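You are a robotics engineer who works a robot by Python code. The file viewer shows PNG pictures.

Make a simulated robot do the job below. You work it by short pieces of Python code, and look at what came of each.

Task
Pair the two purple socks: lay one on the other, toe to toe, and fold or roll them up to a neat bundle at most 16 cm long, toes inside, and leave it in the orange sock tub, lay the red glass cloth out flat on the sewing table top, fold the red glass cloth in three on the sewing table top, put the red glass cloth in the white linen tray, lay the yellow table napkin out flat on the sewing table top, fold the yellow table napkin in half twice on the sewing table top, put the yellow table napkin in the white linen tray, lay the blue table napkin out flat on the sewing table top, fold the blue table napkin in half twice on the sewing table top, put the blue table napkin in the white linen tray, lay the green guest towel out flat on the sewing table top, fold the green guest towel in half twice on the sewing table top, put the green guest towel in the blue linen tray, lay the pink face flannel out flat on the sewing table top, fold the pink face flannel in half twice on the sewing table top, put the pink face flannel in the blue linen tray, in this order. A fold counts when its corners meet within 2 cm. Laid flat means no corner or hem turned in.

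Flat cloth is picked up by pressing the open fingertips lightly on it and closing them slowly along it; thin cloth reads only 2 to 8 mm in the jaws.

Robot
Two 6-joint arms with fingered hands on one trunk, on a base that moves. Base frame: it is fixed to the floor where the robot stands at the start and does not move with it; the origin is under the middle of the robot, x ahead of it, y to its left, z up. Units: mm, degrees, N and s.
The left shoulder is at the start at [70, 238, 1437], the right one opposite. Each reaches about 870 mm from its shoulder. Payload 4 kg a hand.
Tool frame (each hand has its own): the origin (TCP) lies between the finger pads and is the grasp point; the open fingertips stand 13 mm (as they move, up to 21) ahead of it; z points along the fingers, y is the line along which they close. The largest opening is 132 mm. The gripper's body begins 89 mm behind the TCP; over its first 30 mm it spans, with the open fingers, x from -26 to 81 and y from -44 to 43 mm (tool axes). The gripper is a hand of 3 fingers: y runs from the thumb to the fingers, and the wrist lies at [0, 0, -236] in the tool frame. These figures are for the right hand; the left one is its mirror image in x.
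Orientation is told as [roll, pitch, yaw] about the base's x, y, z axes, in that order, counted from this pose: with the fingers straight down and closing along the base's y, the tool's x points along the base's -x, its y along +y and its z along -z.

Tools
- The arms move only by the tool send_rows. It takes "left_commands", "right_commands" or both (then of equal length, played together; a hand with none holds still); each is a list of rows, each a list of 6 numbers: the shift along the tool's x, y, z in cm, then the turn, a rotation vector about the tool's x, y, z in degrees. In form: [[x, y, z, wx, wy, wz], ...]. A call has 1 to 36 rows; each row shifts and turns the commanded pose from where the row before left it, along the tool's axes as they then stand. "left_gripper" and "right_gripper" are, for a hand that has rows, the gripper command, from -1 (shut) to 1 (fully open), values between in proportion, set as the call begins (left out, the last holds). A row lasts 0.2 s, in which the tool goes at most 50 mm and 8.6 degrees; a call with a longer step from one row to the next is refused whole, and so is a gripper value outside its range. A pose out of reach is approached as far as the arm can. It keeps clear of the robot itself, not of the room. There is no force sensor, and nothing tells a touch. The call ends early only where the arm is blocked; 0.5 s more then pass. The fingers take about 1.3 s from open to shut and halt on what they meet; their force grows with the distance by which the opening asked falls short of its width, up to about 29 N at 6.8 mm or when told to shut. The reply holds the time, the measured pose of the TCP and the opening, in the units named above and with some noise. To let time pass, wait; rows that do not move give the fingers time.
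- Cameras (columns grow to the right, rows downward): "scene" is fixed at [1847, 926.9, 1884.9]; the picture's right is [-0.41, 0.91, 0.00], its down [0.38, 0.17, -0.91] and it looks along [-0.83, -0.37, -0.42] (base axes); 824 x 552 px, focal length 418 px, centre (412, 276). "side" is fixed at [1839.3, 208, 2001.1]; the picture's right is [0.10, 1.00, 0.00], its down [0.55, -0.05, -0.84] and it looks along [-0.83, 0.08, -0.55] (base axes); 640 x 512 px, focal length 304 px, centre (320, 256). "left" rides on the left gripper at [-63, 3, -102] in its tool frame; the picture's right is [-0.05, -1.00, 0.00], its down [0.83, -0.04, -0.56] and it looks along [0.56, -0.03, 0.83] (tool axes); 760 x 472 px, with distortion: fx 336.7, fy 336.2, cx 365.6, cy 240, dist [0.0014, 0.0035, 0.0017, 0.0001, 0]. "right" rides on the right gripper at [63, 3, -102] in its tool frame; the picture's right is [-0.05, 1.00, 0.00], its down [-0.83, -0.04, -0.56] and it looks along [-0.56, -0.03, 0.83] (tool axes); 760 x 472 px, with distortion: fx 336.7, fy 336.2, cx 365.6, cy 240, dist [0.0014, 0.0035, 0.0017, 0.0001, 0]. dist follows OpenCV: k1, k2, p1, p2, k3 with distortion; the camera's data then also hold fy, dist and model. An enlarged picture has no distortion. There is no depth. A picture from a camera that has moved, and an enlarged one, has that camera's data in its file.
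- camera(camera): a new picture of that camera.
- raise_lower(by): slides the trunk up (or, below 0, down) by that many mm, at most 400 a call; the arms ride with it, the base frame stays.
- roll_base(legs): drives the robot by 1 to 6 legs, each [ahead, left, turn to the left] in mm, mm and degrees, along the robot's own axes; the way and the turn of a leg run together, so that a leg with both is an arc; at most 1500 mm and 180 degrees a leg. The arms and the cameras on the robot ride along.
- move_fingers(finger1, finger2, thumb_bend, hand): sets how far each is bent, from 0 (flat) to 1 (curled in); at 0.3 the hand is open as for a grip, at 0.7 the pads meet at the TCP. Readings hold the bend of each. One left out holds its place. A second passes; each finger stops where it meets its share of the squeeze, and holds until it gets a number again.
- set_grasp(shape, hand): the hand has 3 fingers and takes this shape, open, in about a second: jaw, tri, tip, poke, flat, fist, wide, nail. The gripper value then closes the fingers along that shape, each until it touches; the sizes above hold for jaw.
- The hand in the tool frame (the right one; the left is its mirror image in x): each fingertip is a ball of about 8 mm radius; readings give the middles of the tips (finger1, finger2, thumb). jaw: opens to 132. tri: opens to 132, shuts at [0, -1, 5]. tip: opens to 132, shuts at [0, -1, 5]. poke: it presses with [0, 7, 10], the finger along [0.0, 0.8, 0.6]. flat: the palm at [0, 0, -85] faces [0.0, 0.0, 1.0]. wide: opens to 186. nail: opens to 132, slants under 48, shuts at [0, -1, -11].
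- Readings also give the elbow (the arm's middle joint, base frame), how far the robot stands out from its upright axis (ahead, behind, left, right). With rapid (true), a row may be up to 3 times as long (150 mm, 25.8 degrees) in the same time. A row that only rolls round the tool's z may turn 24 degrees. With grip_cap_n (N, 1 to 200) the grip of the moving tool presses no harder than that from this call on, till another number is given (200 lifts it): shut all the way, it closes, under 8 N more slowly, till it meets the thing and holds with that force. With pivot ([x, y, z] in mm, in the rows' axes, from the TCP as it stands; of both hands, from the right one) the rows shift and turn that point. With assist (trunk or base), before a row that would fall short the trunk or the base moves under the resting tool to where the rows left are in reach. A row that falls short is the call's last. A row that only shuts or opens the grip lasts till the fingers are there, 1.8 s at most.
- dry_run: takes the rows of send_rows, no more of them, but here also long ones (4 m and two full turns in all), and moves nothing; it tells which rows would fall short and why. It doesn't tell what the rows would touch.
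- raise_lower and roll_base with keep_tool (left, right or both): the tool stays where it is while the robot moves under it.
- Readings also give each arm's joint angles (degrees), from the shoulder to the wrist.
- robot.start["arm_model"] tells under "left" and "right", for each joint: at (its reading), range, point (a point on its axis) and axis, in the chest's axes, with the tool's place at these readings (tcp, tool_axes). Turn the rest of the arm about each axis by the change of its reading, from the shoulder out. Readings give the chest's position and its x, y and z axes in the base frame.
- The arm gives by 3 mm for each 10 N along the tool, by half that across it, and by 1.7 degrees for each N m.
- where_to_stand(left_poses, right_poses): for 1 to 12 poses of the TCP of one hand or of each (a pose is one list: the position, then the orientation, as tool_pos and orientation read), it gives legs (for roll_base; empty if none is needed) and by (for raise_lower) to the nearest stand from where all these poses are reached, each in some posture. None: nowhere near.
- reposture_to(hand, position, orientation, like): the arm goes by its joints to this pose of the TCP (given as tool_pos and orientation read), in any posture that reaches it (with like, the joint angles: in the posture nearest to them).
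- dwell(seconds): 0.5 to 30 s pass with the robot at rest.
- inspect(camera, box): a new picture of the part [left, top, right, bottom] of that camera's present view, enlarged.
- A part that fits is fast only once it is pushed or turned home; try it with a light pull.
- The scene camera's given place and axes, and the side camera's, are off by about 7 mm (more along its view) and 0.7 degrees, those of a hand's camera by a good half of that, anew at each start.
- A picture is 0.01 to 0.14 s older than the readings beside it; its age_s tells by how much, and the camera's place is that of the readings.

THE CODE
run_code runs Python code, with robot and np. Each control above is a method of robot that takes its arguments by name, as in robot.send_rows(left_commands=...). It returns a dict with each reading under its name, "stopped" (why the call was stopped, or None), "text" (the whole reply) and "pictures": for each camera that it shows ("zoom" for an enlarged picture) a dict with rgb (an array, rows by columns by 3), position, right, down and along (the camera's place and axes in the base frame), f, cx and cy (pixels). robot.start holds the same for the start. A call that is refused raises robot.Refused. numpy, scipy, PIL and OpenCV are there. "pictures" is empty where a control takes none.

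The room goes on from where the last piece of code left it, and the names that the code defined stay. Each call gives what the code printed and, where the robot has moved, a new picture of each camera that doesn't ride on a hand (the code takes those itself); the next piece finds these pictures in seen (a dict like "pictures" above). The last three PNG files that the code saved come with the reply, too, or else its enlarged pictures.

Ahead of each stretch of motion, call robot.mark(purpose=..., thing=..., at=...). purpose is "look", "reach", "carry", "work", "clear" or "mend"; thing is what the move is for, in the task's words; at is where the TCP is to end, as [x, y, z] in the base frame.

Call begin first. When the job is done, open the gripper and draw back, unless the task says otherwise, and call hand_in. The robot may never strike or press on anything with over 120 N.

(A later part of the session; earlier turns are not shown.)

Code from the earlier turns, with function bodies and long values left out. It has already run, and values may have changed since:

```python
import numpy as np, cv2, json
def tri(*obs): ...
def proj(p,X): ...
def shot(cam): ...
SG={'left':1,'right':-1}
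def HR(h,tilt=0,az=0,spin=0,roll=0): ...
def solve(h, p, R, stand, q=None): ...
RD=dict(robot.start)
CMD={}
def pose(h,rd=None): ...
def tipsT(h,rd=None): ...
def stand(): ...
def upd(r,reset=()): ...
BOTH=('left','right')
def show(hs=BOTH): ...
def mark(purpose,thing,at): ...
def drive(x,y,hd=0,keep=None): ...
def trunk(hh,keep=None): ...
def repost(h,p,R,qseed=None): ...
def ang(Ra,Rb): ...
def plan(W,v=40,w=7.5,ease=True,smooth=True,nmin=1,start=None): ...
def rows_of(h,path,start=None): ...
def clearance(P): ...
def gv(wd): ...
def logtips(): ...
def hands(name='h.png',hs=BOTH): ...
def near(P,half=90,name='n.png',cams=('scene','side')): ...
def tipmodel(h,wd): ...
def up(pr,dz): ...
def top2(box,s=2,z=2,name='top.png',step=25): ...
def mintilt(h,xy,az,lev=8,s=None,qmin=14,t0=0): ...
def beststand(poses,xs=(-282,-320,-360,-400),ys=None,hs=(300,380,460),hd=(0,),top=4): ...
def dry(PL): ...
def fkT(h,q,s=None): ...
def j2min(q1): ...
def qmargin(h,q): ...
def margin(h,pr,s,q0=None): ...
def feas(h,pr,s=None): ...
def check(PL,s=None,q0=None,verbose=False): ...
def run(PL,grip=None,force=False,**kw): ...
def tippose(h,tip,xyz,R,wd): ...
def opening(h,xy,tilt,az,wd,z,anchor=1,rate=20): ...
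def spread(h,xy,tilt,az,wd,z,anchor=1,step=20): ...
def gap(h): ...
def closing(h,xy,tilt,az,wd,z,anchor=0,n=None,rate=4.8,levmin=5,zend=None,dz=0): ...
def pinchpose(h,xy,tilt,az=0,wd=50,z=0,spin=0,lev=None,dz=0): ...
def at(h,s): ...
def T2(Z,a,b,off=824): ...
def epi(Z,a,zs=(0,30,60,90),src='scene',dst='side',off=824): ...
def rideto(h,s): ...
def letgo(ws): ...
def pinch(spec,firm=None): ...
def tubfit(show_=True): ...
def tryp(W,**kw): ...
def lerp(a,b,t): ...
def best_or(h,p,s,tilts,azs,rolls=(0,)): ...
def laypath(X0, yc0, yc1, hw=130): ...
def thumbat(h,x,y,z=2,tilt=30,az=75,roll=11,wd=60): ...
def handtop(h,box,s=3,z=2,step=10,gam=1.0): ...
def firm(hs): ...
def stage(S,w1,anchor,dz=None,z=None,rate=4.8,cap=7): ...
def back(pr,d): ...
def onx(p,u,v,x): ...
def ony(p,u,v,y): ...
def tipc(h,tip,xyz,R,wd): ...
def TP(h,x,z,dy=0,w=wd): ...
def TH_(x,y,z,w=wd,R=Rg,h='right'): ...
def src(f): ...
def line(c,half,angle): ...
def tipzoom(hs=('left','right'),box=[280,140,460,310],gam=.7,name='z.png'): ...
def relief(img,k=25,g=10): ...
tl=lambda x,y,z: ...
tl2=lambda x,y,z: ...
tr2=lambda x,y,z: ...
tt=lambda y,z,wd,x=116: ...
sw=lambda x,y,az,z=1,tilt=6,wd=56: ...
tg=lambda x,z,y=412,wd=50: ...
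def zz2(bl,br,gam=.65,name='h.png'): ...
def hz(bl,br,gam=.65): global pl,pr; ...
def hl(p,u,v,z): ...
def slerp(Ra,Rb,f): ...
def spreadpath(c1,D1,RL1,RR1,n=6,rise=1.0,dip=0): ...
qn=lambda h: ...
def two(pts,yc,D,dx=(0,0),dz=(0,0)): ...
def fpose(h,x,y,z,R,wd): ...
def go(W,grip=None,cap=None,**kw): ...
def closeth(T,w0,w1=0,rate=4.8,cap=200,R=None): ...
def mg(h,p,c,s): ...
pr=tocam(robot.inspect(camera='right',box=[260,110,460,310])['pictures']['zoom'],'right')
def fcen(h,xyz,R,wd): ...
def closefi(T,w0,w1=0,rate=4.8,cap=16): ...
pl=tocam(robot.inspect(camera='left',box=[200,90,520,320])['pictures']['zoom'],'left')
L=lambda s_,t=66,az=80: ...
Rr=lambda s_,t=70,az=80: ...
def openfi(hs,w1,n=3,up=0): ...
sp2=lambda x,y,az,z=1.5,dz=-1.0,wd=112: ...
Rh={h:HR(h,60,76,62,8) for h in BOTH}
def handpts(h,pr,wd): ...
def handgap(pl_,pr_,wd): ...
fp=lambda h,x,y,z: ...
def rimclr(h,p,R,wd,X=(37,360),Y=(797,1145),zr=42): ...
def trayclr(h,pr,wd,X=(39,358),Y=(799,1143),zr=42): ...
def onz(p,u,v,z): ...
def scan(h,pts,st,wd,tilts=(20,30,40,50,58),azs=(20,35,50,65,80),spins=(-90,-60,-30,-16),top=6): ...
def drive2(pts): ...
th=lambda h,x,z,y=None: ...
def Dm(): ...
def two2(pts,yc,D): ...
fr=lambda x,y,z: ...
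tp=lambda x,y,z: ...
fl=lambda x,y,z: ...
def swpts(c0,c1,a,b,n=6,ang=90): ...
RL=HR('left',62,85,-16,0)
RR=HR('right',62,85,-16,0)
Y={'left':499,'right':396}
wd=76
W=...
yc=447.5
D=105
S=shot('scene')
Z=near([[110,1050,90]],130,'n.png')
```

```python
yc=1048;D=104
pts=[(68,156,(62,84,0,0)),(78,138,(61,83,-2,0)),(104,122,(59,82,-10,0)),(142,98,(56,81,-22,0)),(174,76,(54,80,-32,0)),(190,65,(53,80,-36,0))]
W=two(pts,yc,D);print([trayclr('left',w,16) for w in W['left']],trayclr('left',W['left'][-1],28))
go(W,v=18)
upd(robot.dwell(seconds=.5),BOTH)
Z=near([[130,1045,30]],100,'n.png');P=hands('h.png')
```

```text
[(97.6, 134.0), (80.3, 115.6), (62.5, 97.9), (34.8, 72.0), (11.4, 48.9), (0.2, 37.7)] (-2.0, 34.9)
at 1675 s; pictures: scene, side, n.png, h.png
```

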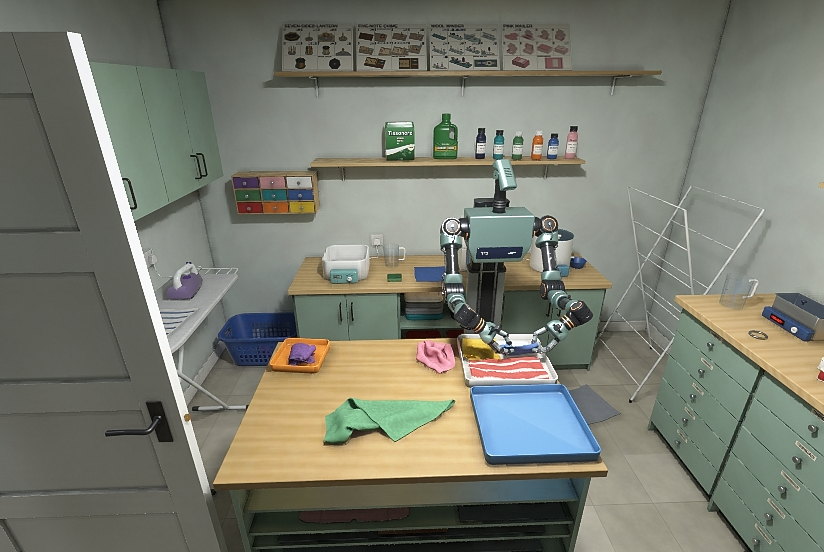

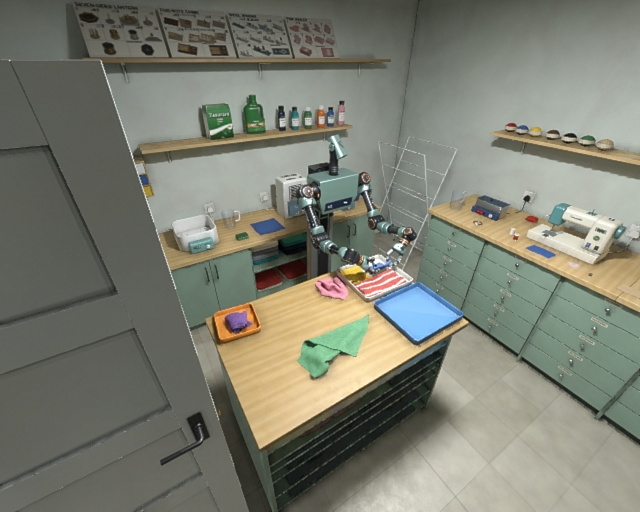

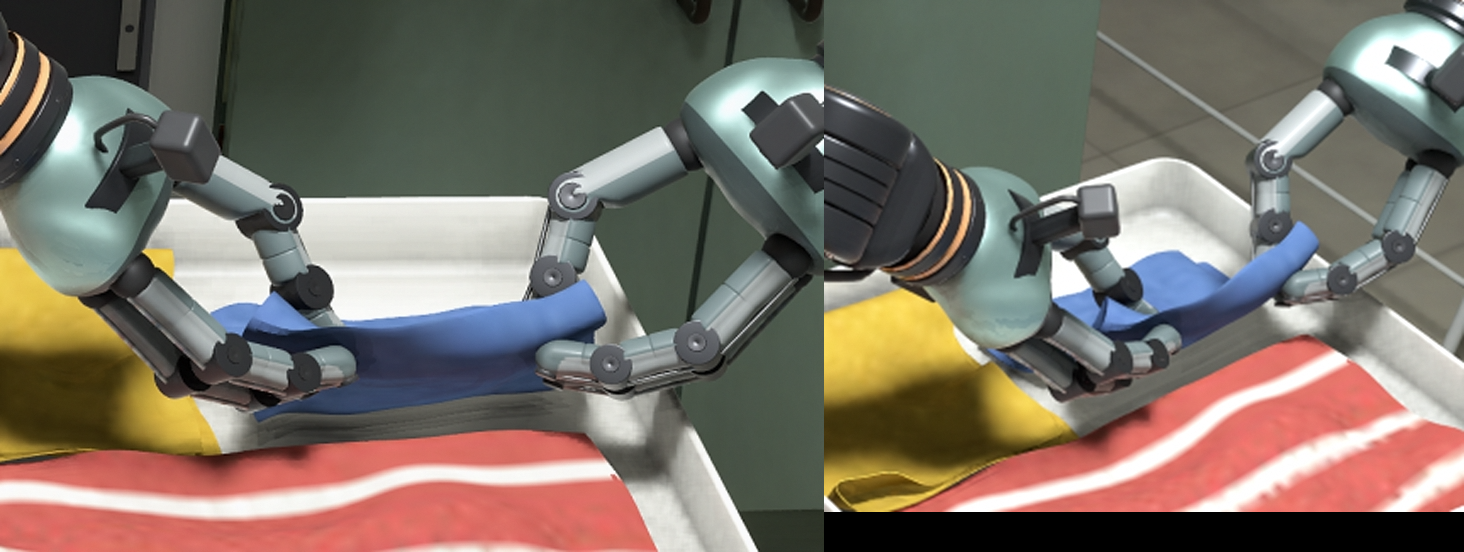

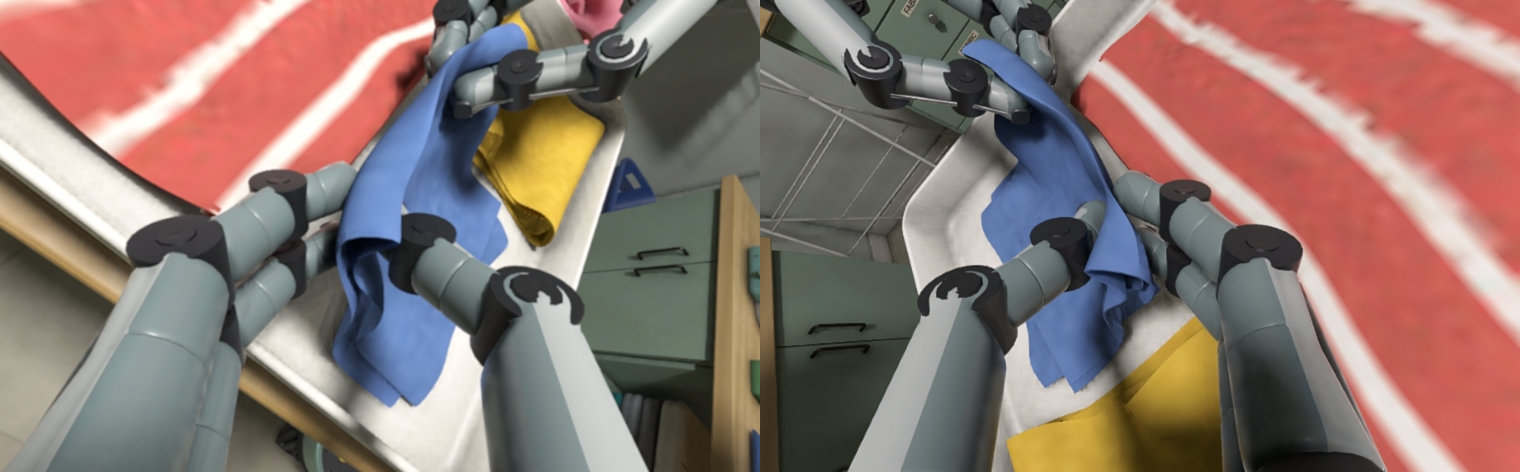

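```python
go(two([(200,66,(53,80,-40,0))],yc,D),v=10)
mark('clear','blue table napkin',[200,yc,140])
openfi(BOTH,30,up=2)
W={}
for h in BOTH:
    p,R=CMD[h];s=SG[h]
    W[h]=[(p+[5,s*18,5],R),(p+[10,s*40,16],R),(p+[0,s*62,75],HR(h,56,80,-30,0))]
print([trayclr('left',w,30) for w in [CMD['left']]+W['left']])
go(W,v=16)
upd(robot.dwell(seconds=.8),BOTH)
Z=near([[140,1045,10]],85,'n.png');P=hands('h.png');top2((20,300,900,1170),2.5,10,'top.png',25)
```

```text
[(9.0, 44.8), (8.3, 49.8), (17.8, 60.8), (79.9, 121.0)]
at 1680 s; pictures: scene, side, n.png, h.png, top.png
```

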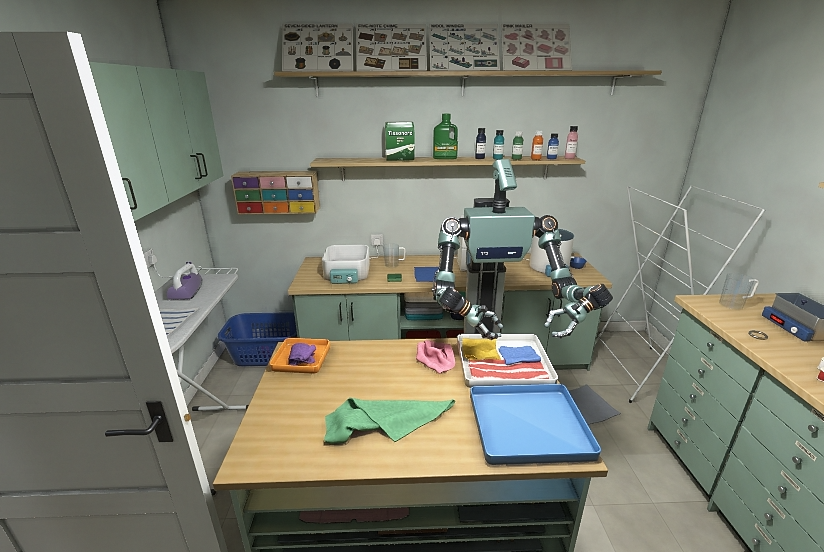

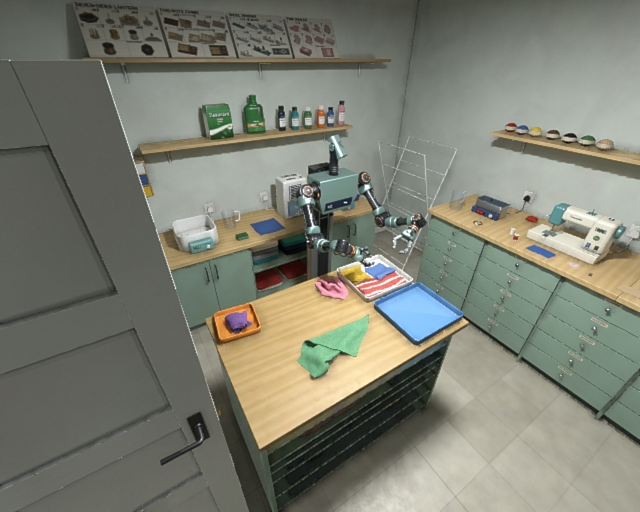

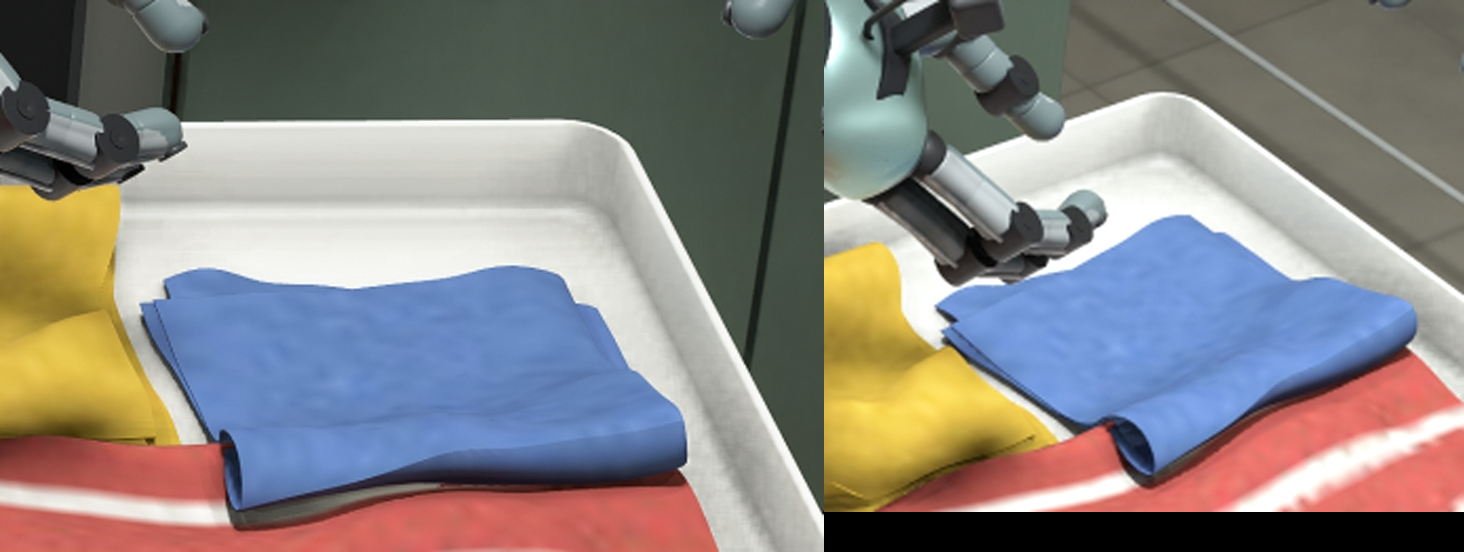

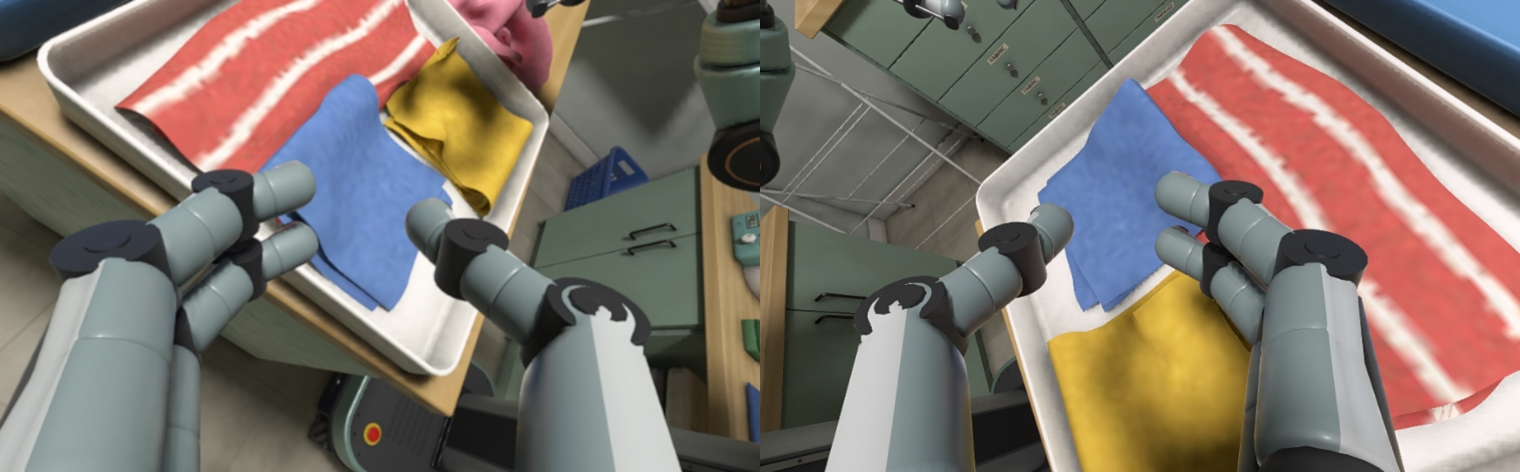

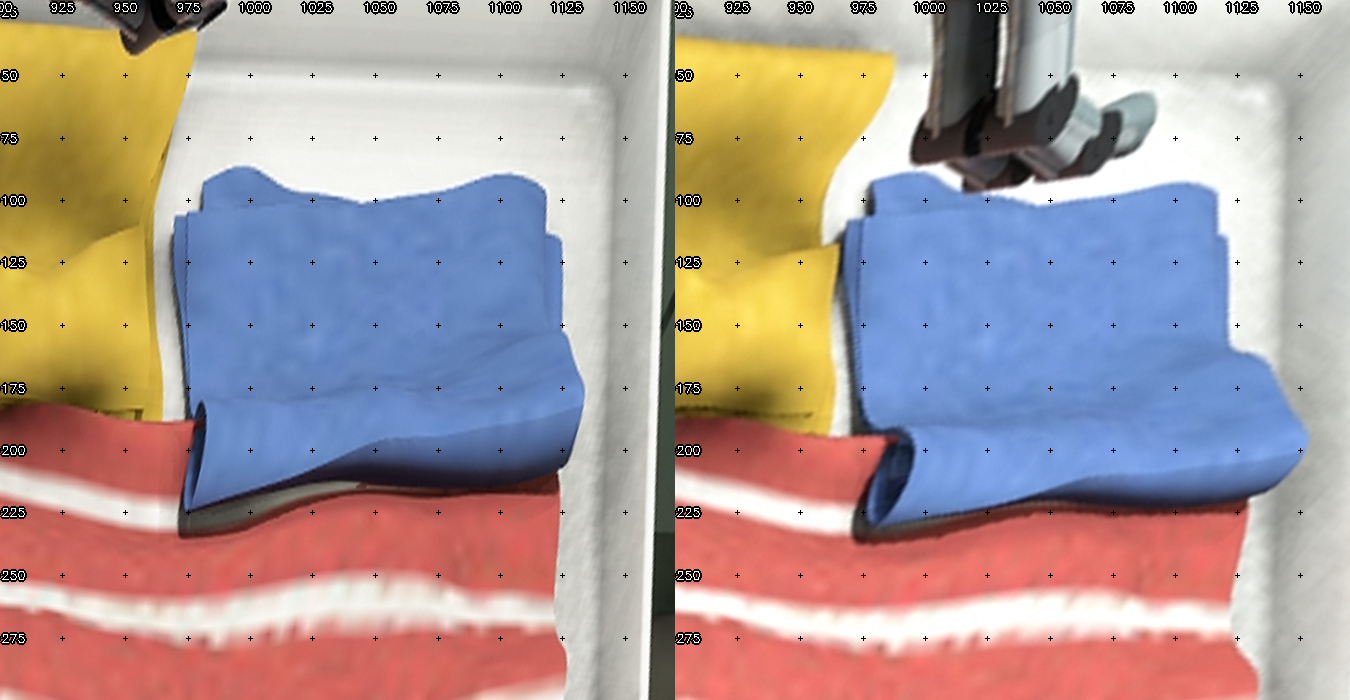

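```python
Z=near([[100,980,10]],25,'n.png')
hz((415,165,475,205),(300,275,380,325))
```

```text
at 1680 s; pictures: n.png, h.png
```

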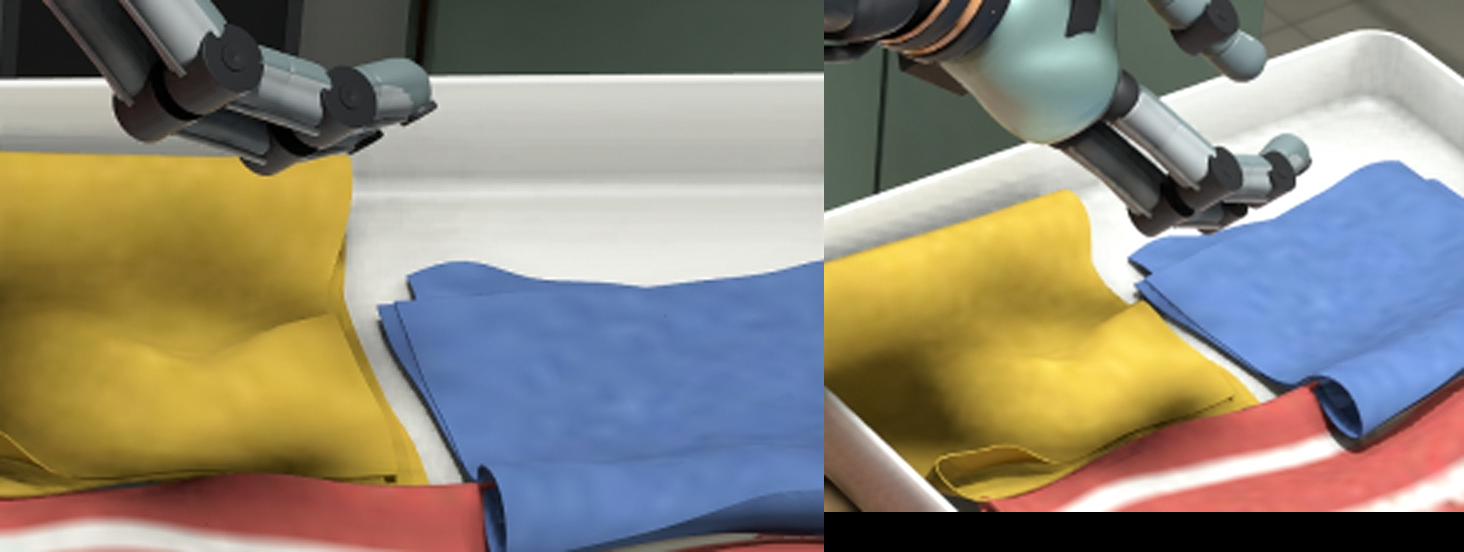

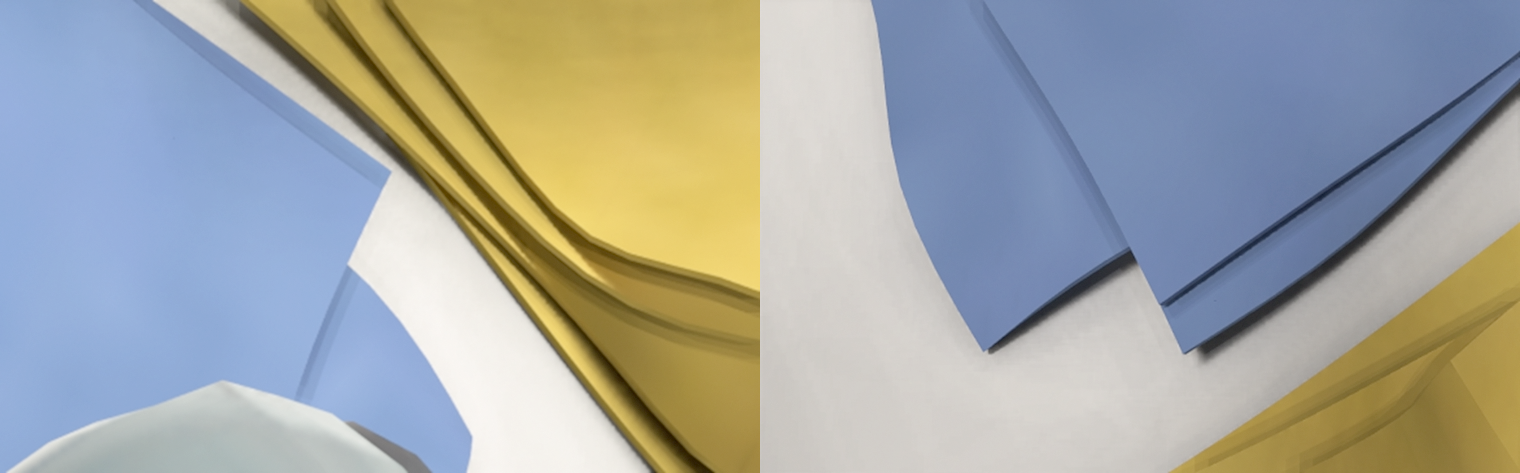

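```python
a=tri((pr,984-760,351),(pl,472,437),(Z['scene'],407,276));b=tri((pr,1184-760,353),(pl,392,171),(Z['scene'],377,307));c=tri((pr,1161-760,306),(Z['scene'],395,303));print(a,b,c)
print(np.linalg.norm(a[0]-b[0]),np.linalg.norm(a[0]-c[0]))
top2((330,700,220,800),1.25,8,'top.png',50);Zg=near([[520,400,15]],120,'n.png');Zg2=near([[450,690,10]],60,'n2.png')
```

```text
(array([ 89.5, 983. ,   7.7]), [0.7, 0.2, 0.7]) (array([109. , 970. ,  11.5]), [0.8, 0.4, 0.8]) (array([109.9, 974.4,  13. ]), [0.6, 0.6])
23.656027711192486 22.707829529819133
at 1680 s; pictures: top.png, n.png, n2.png
```

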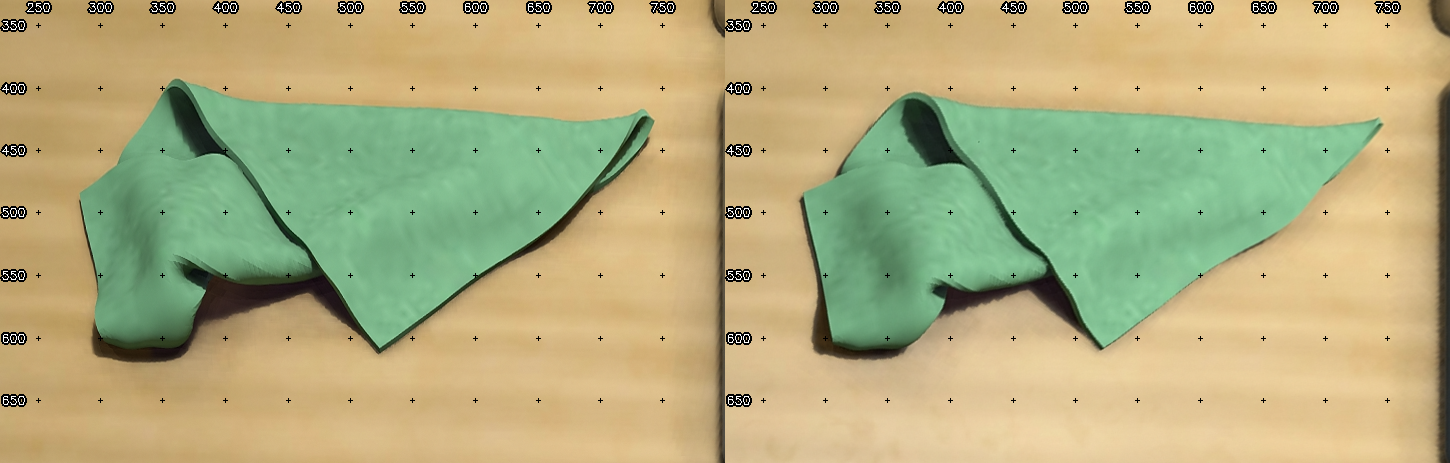

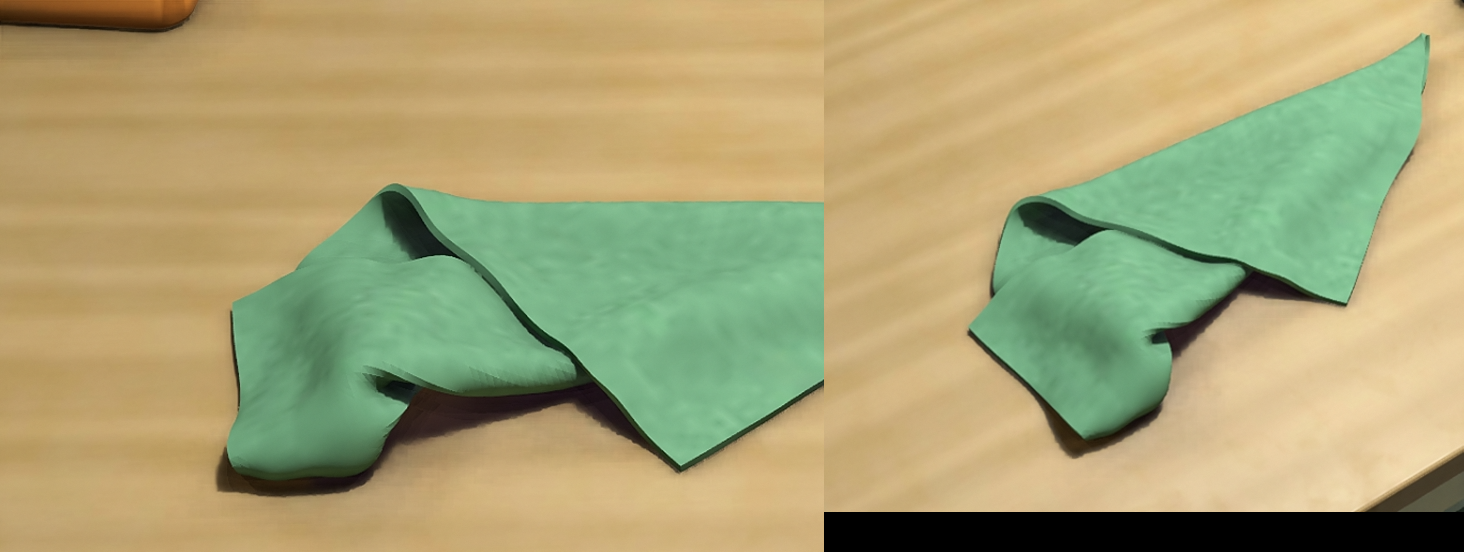

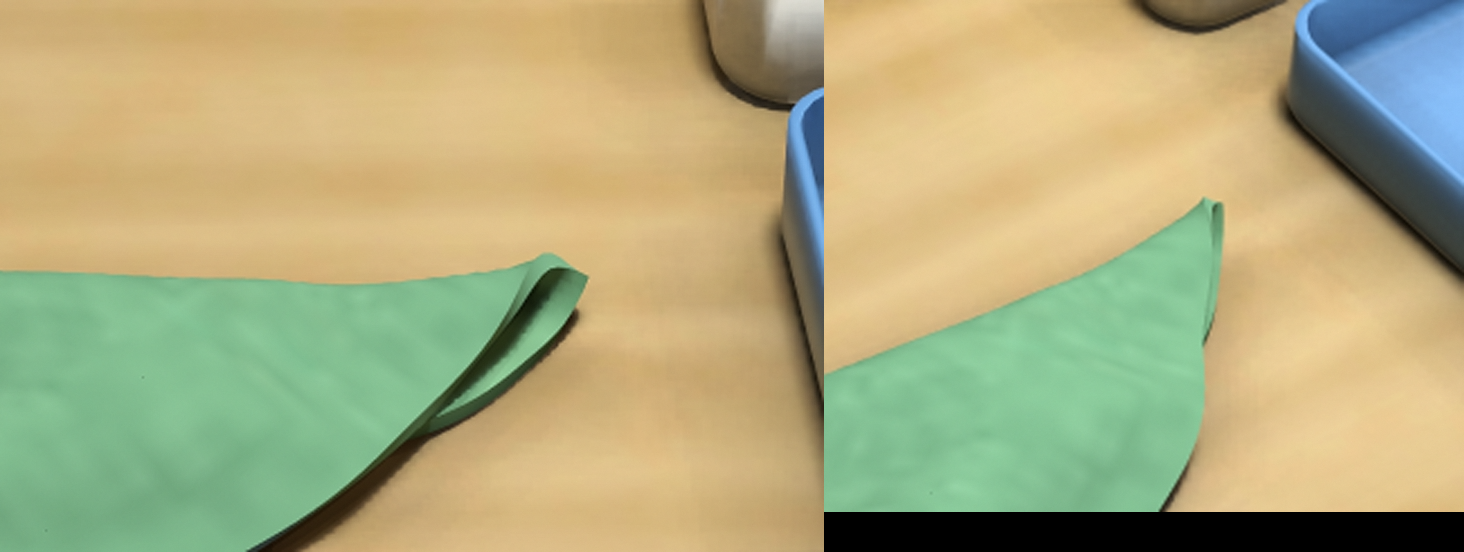

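```python
assert min(tipsT(h)[:,2].min() for h in BOTH)>100
drive(-440,880,0)
for h in BOTH: CMD[h]=pose(h)
Rt=HR('left',45,80,45,0);tp=lambda x,y,z:tippose('left',2,[x,y,z],Rt,60)
print(margin('left',tp(110,981,8),stand(),qn('left')))
mark('work','blue table napkin',tp(110,981,9)[0])
go({'left':[(tp(135,990,90)[0],slerp(CMD['left'][1],Rt,.6)),tp(123,974,35),tp(123,973,16)]},grip={'left':60},v=22)
go({'left':[tp(123,973,7)]},v=6);print(tipsT('left')[2].round(1))
go({'left':[tp(109,981,8.5)]},v=4);print(tipsT('left')[2].round(1))
go({'left':[tp(109,983,28),tp(105,1020,55)]},v=14)
upd(robot.dwell(seconds=.5),BOTH)
Z=near([[100,980,10]],25,'n.png');P=hands('h0.png',('left',));c=proj(P['left'],[100,980,10]);print(c)
hz((int(c[0])-70,int(c[1])-44,int(c[0])+70,int(c[1])+44),(300,100,460,200))
```

```text
18.444066218618545
[123.  973.4  16. ]
[108.4 981.3  17. ]
[465.9 163.9]
at 1689 s; pictures: scene, side, n.png, h0.png, h.png
```

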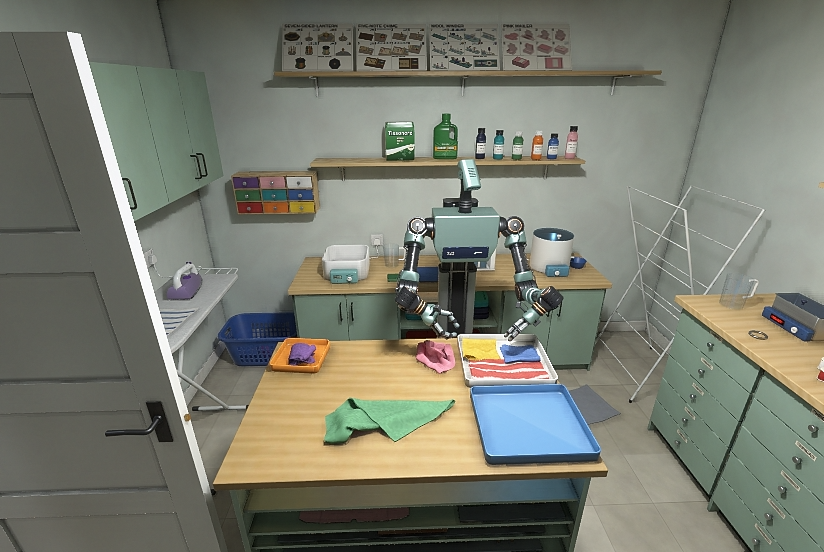

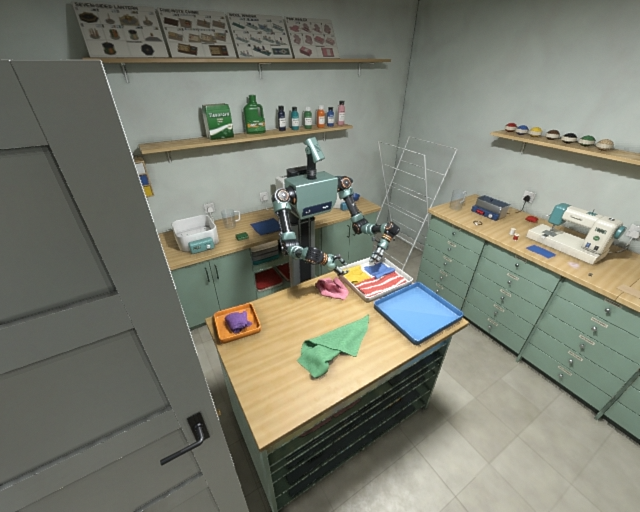

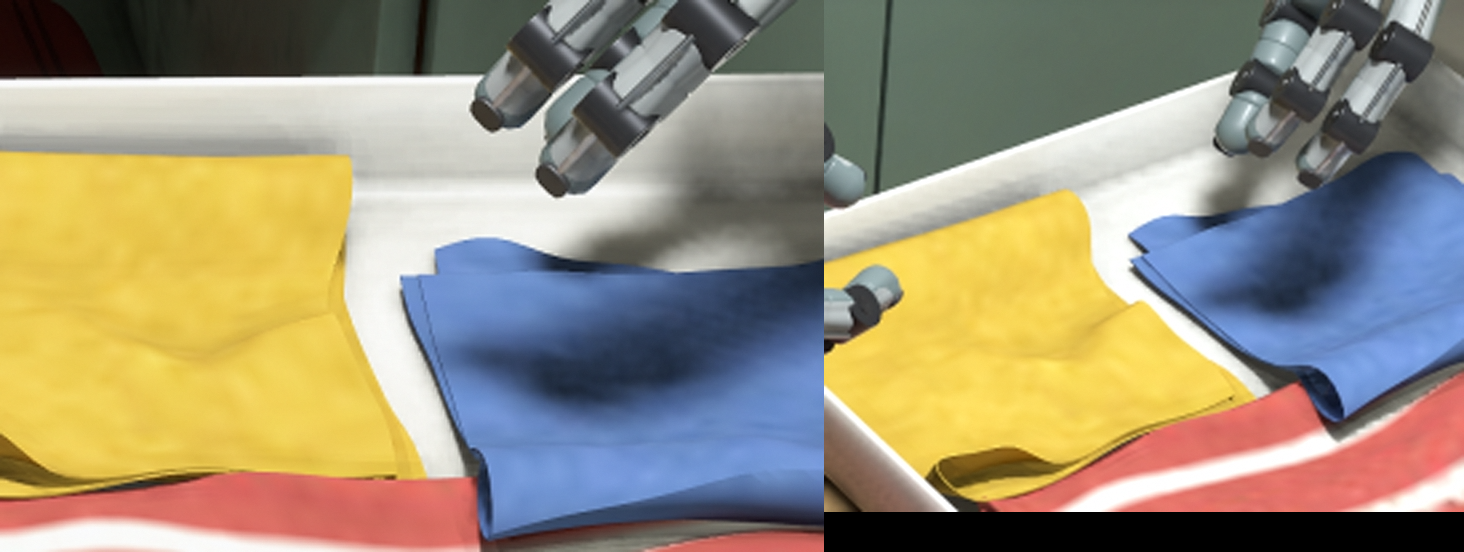

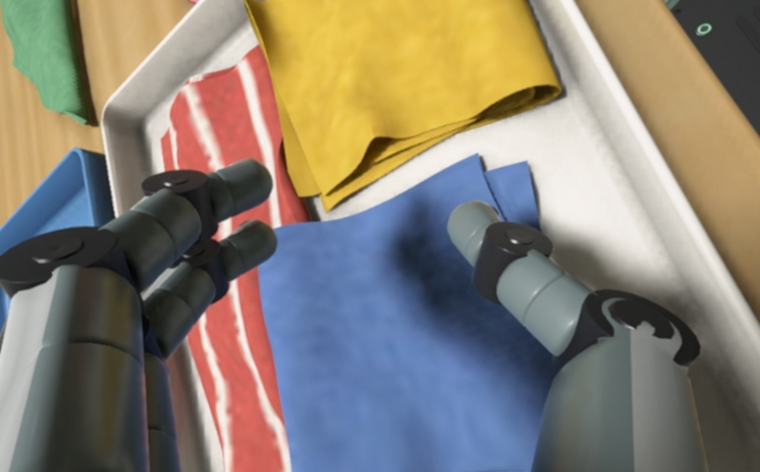

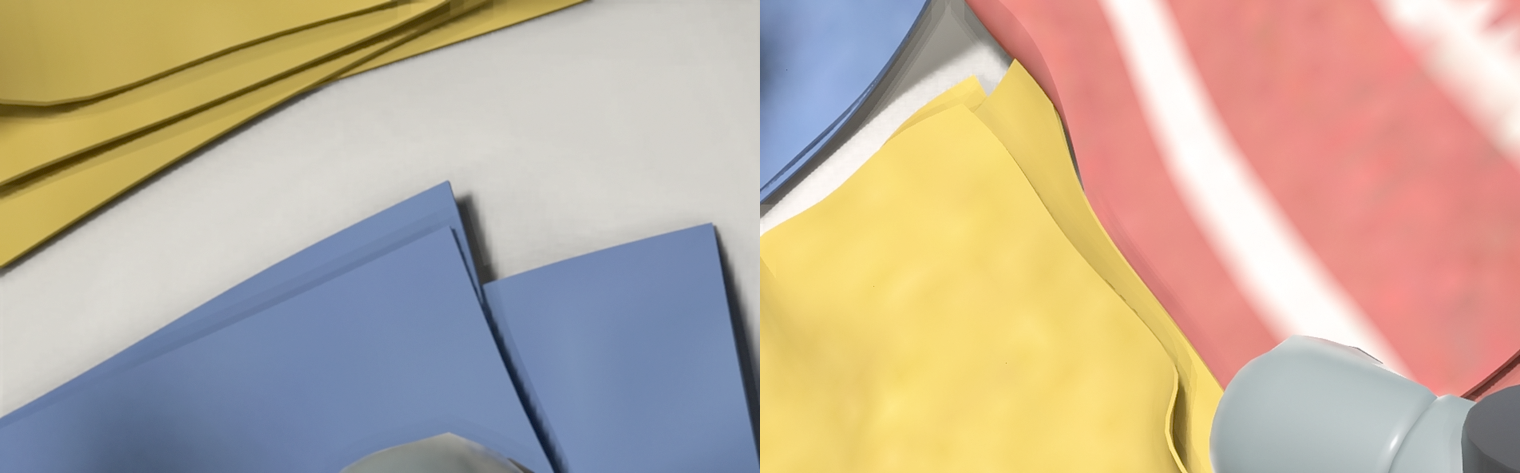

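```python
a=tri((pl,713,224),(Z['scene'],435,248),(Z['side'],1129-824,235));b=tri((pl,448,181),(Z['scene'],401,276),(Z['side'],1130-824,260));print(a,b)
print([onz(pl,u,v,z) for u,v,z in ((484,284,9),(260,268,12),(100,370,12),(270,290,13))])
from scipy.optimize import least_squares
def twotip(h,T,F,tilt,fi=1):
    T=np.array(T,float)+[0,0,8];F=np.array(F,float)+[0,0,8]
    def res(q):
        R=HR(h,tilt,q[0],q[1],0);m=tipmodel(h,q[2]);return R@(m[fi]-m[2])-(F-T)
    d=F-T;a0=np.degrees(np.arctan2(d[0],SG[h]*d[1]))
    q=least_squares(res,[a0,0,np.linalg.norm(d)-17]).x
    R=HR(h,tilt,q[0],q[1],0);return (T-R@tipmodel(h,q[2])[2],R),q
for h,by in (('left',880),('left',930),('left',800),('right',1080),('right',1130)):
  for tilt in (25,35,45,55):
    pr_,q=twotip(h,(84,998,5),(124,983,6),tilt)
    s=(-440,by,0,403)
    print(h,by,tilt,q.round(),round(float(margin(h,pr_,s,qn(h)))),round(float(margin(h,pr_,(-490,by,0,403),qn(h)))),trayclr(h,pr_,q[2]))
```

```text
(array([ 75.2, 992.8,   6.4]), [1.1, 0.8, 1.1]) (array([ 93.3, 978.6,  10. ]), [1.2, 0.9, 0.8])
[array([ 93.7, 987.9,   9. ]), array([111.3, 977. ,  12. ]), array([129.8, 978.5,  12. ]), array([111.1, 979.9,  13. ])]
left 880 25 [104.  22.  24.] 0 7 (15.3, 4.0)
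left 880 35 [106.  21.  24.] 2 9 (15.9, 4.0)
left 880 45 [107.  20.  24.] 4 11 (17.5, 4.0)
left 880 55 [108.  19.  24.] 6 0 (19.1, 4.0)
left 930 25 [104.  22.  24.] 2 9 (15.3, 4.0)
left 930 35 [106.  21.  24.] 4 11 (15.9, 4.0)
left 930 45 [107.  20.  24.] 6 13 (17.5, 4.0)
left 930 55 [108.  19.  24.] 8 6 (19.1, 4.0)
left 800 25 [104.  22.  24.] -2 5 (15.3, 4.0)
left 800 35 [106.  21.  24.] 1 7 (15.9, 4.0)
left 800 45 [107.  20.  24.] 3 9 (17.5, 4.0)
left 800 55 [108.  19.  24.] 3 -22 (19.1, 4.0)
right 1080 25 [63. 22. 24.] -2 6 (0.5, 4.0)
right 1080 35 [65. 21. 24.] 9 14 (-4.7, 4.0)
right 1080 45 [66. 20. 24.] 20 22 (-10.0, 4.0)
right 1080 55 [67. 19. 24.] 28 29 (-10.0, 4.0)
right 1130 25 [63. 22. 24.] 10 15 (0.5, 4.0)
right 1130 35 [65. 21. 24.] 18 21 (-4.7, 4.0)
right 1130 45 [66. 20. 24.] 27 28 (-10.0, 4.0)
right 1130 55 [67. 19. 24.] 28 29 (-10.0, 4.0)
at 1689 s; pictures: none, as the robot has not moved
```

```python
assert min(tipsT(h)[:,2].min() for h in BOTH)>55
drive(-482,925,0)
for h in BOTH: CMD[h]=pose(h)
(p0,R0),q=twotip('left',(83,998,5),(119,981,5.5),45);w0=q[2];print(q)
(p1,R1),q1=twotip('left',(83,998,5),(105,985,6),45);print(q1)
mark('work','blue table napkin',p0)
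go({'left':[(p0+[0,15,60],slerp(CMD['left'][1],R0,.8)),(p0+[0,0,22],R0),(p0+[0,0,10],R0)]},grip={'left':w0},v=18)
print(tipsT('left').round(1))
# correct with the measured tips
t=tipsT('left');e=(np.array([83,998])-t[2,:2]+np.array([119,981])-t[1,:2])/2;print(e);e=np.r_[e,0]
go({'left':[(p0+e,R0)]},v=5);print(tipsT('left').round(1))
run({'left':[(p0+e+(p1-p0)*f,slerp(R0,R1,f)) for f in (.35,.7,1,1)]},grip={'left':q1[2]},grip_cap_n=16);print(tipsT('left').round(1))
go({'left':[(p1+e+[0,2,20],R1),(p1+[10,35,55],R1)]},v=14)
upd(robot.dwell(seconds=.5),BOTH)
Z=near([[100,980,10]],25,'n.png');P=hands('h0.png',('left',));c=proj(P['left'],[90,985,10]);print(c)
hz((int(c[0])-70,int(c[1])-44,int(c[0])+70,int(c[1])+44),(300,100,460,200))
```

```text
[112.5  20.   21. ]
[115.2  33.4   5.6]
[[104.9 971.4  42.1]
 [119.7 981.6  24.8]
 [ 82.7 998.8  25. ]]
[-0.2 -0.7]
[[103.2 970.9  32.2]
 [118.1 981.1  14.9]
 [ 82.1 997.4  15.2]]
[[ 85.2 979.4  29.8]
 [103.8 987.   16.2]
 [ 84.3 997.6  17.8]]
[362.4 191.5]
at 1698 s; pictures: scene, side, n.png, h0.png, h.png
```

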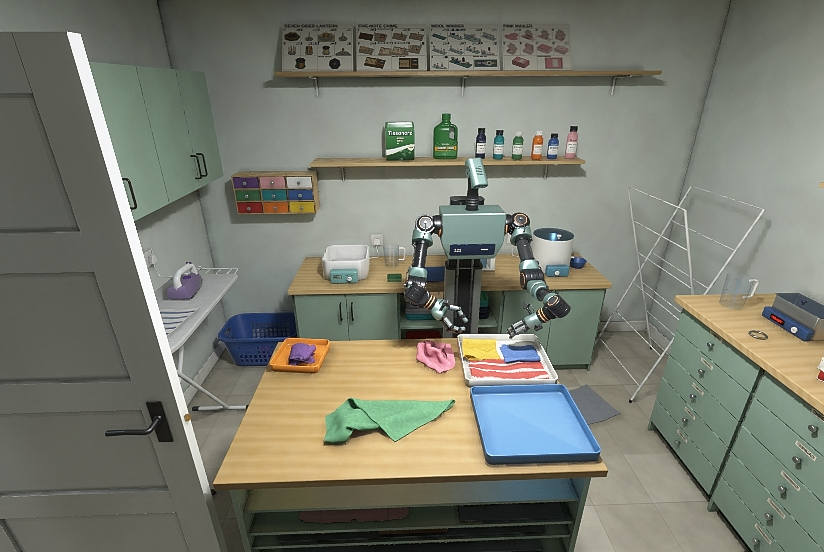

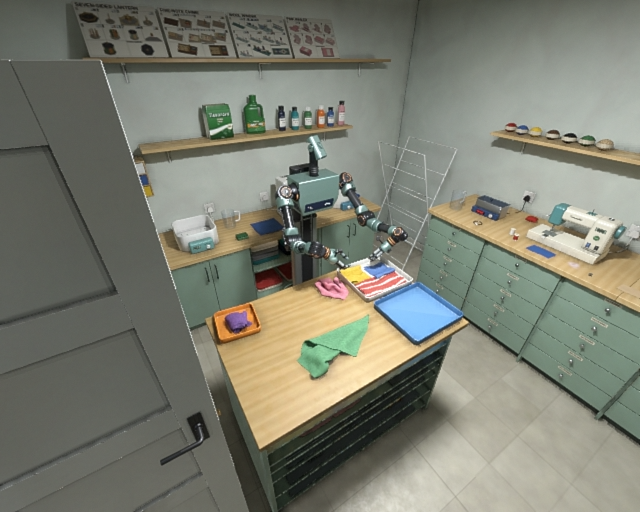

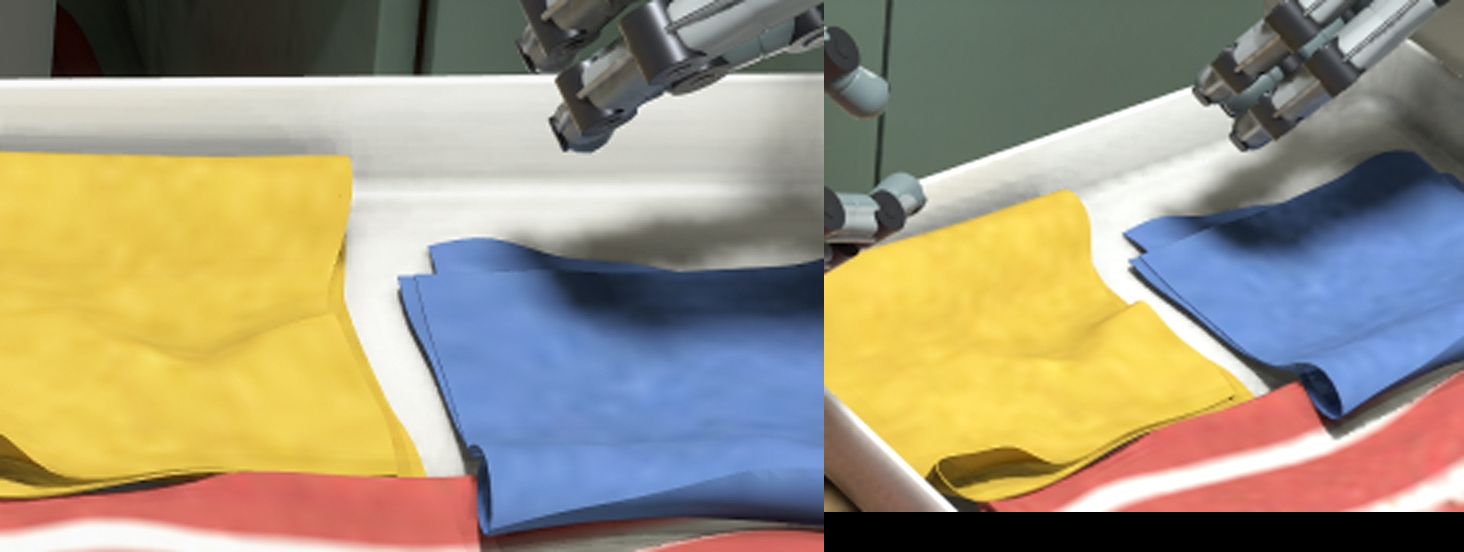

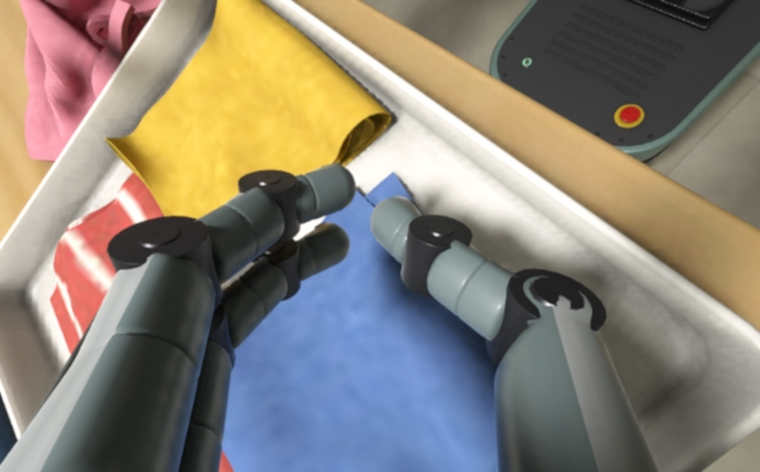

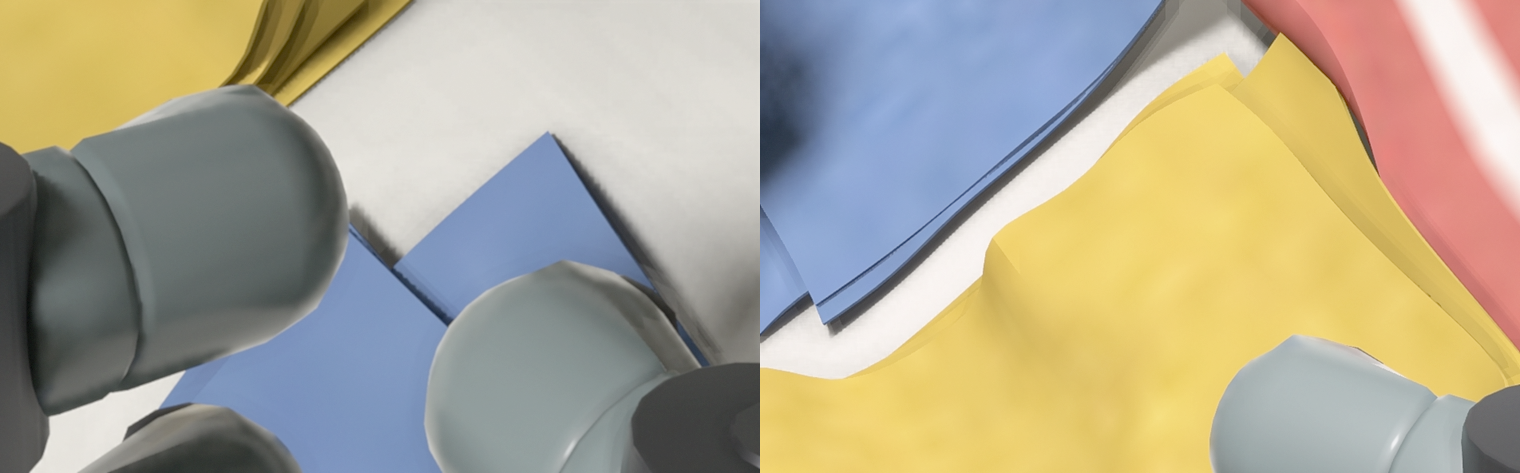

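```python
(p0,R0),q=twotip('left',(81,998,3.5),(113,979,2.5),45);w0=q[2];print(q,margin('left',(p0,R0),stand(),qn('left')))
mark('mend','blue table napkin',p0)
go({'left':[(p0+[0,5,30],R0),(p0+[0,0,12],R0)]},grip={'left':w0},v=16)
t=tipsT('left');e=(np.array([81,998])-t[2,:2]+np.array([113,979])-t[1,:2])/2;print(e);e=np.r_[e,0]
go({'left':[(p0+e,R0)]},v=5);print(tipsT('left').round(1))
Za=near([[100,980,10]],25,'n2.png')
w1=w0-14;p1=p0+e-R0[:,1]*7
run({'left':[(p0+e+(p1-p0-e)*f,R0) for f in (.35,.7,1,1)]},grip={'left':w1},grip_cap_n=30);print(tipsT('left').round(1))
Z=near([[100,980,10]],25,'n.png')
hz((290,170,470,290),(270,100,430,200))
```

```text
[120.1  18.2  18.2] 9.911843699563136
[-1.  0.]
[[ 98.1 967.6  32.7]
 [112.9 976.4  16.2]
 [ 80.8 996.4  17.6]]
[[ 89.4 977.9  30.3]
 [103.9 988.5  15.2]
 [ 84.2 995.9  18.3]]
at 1702 s; pictures: scene, side, n2.png, n.png, h.png
```

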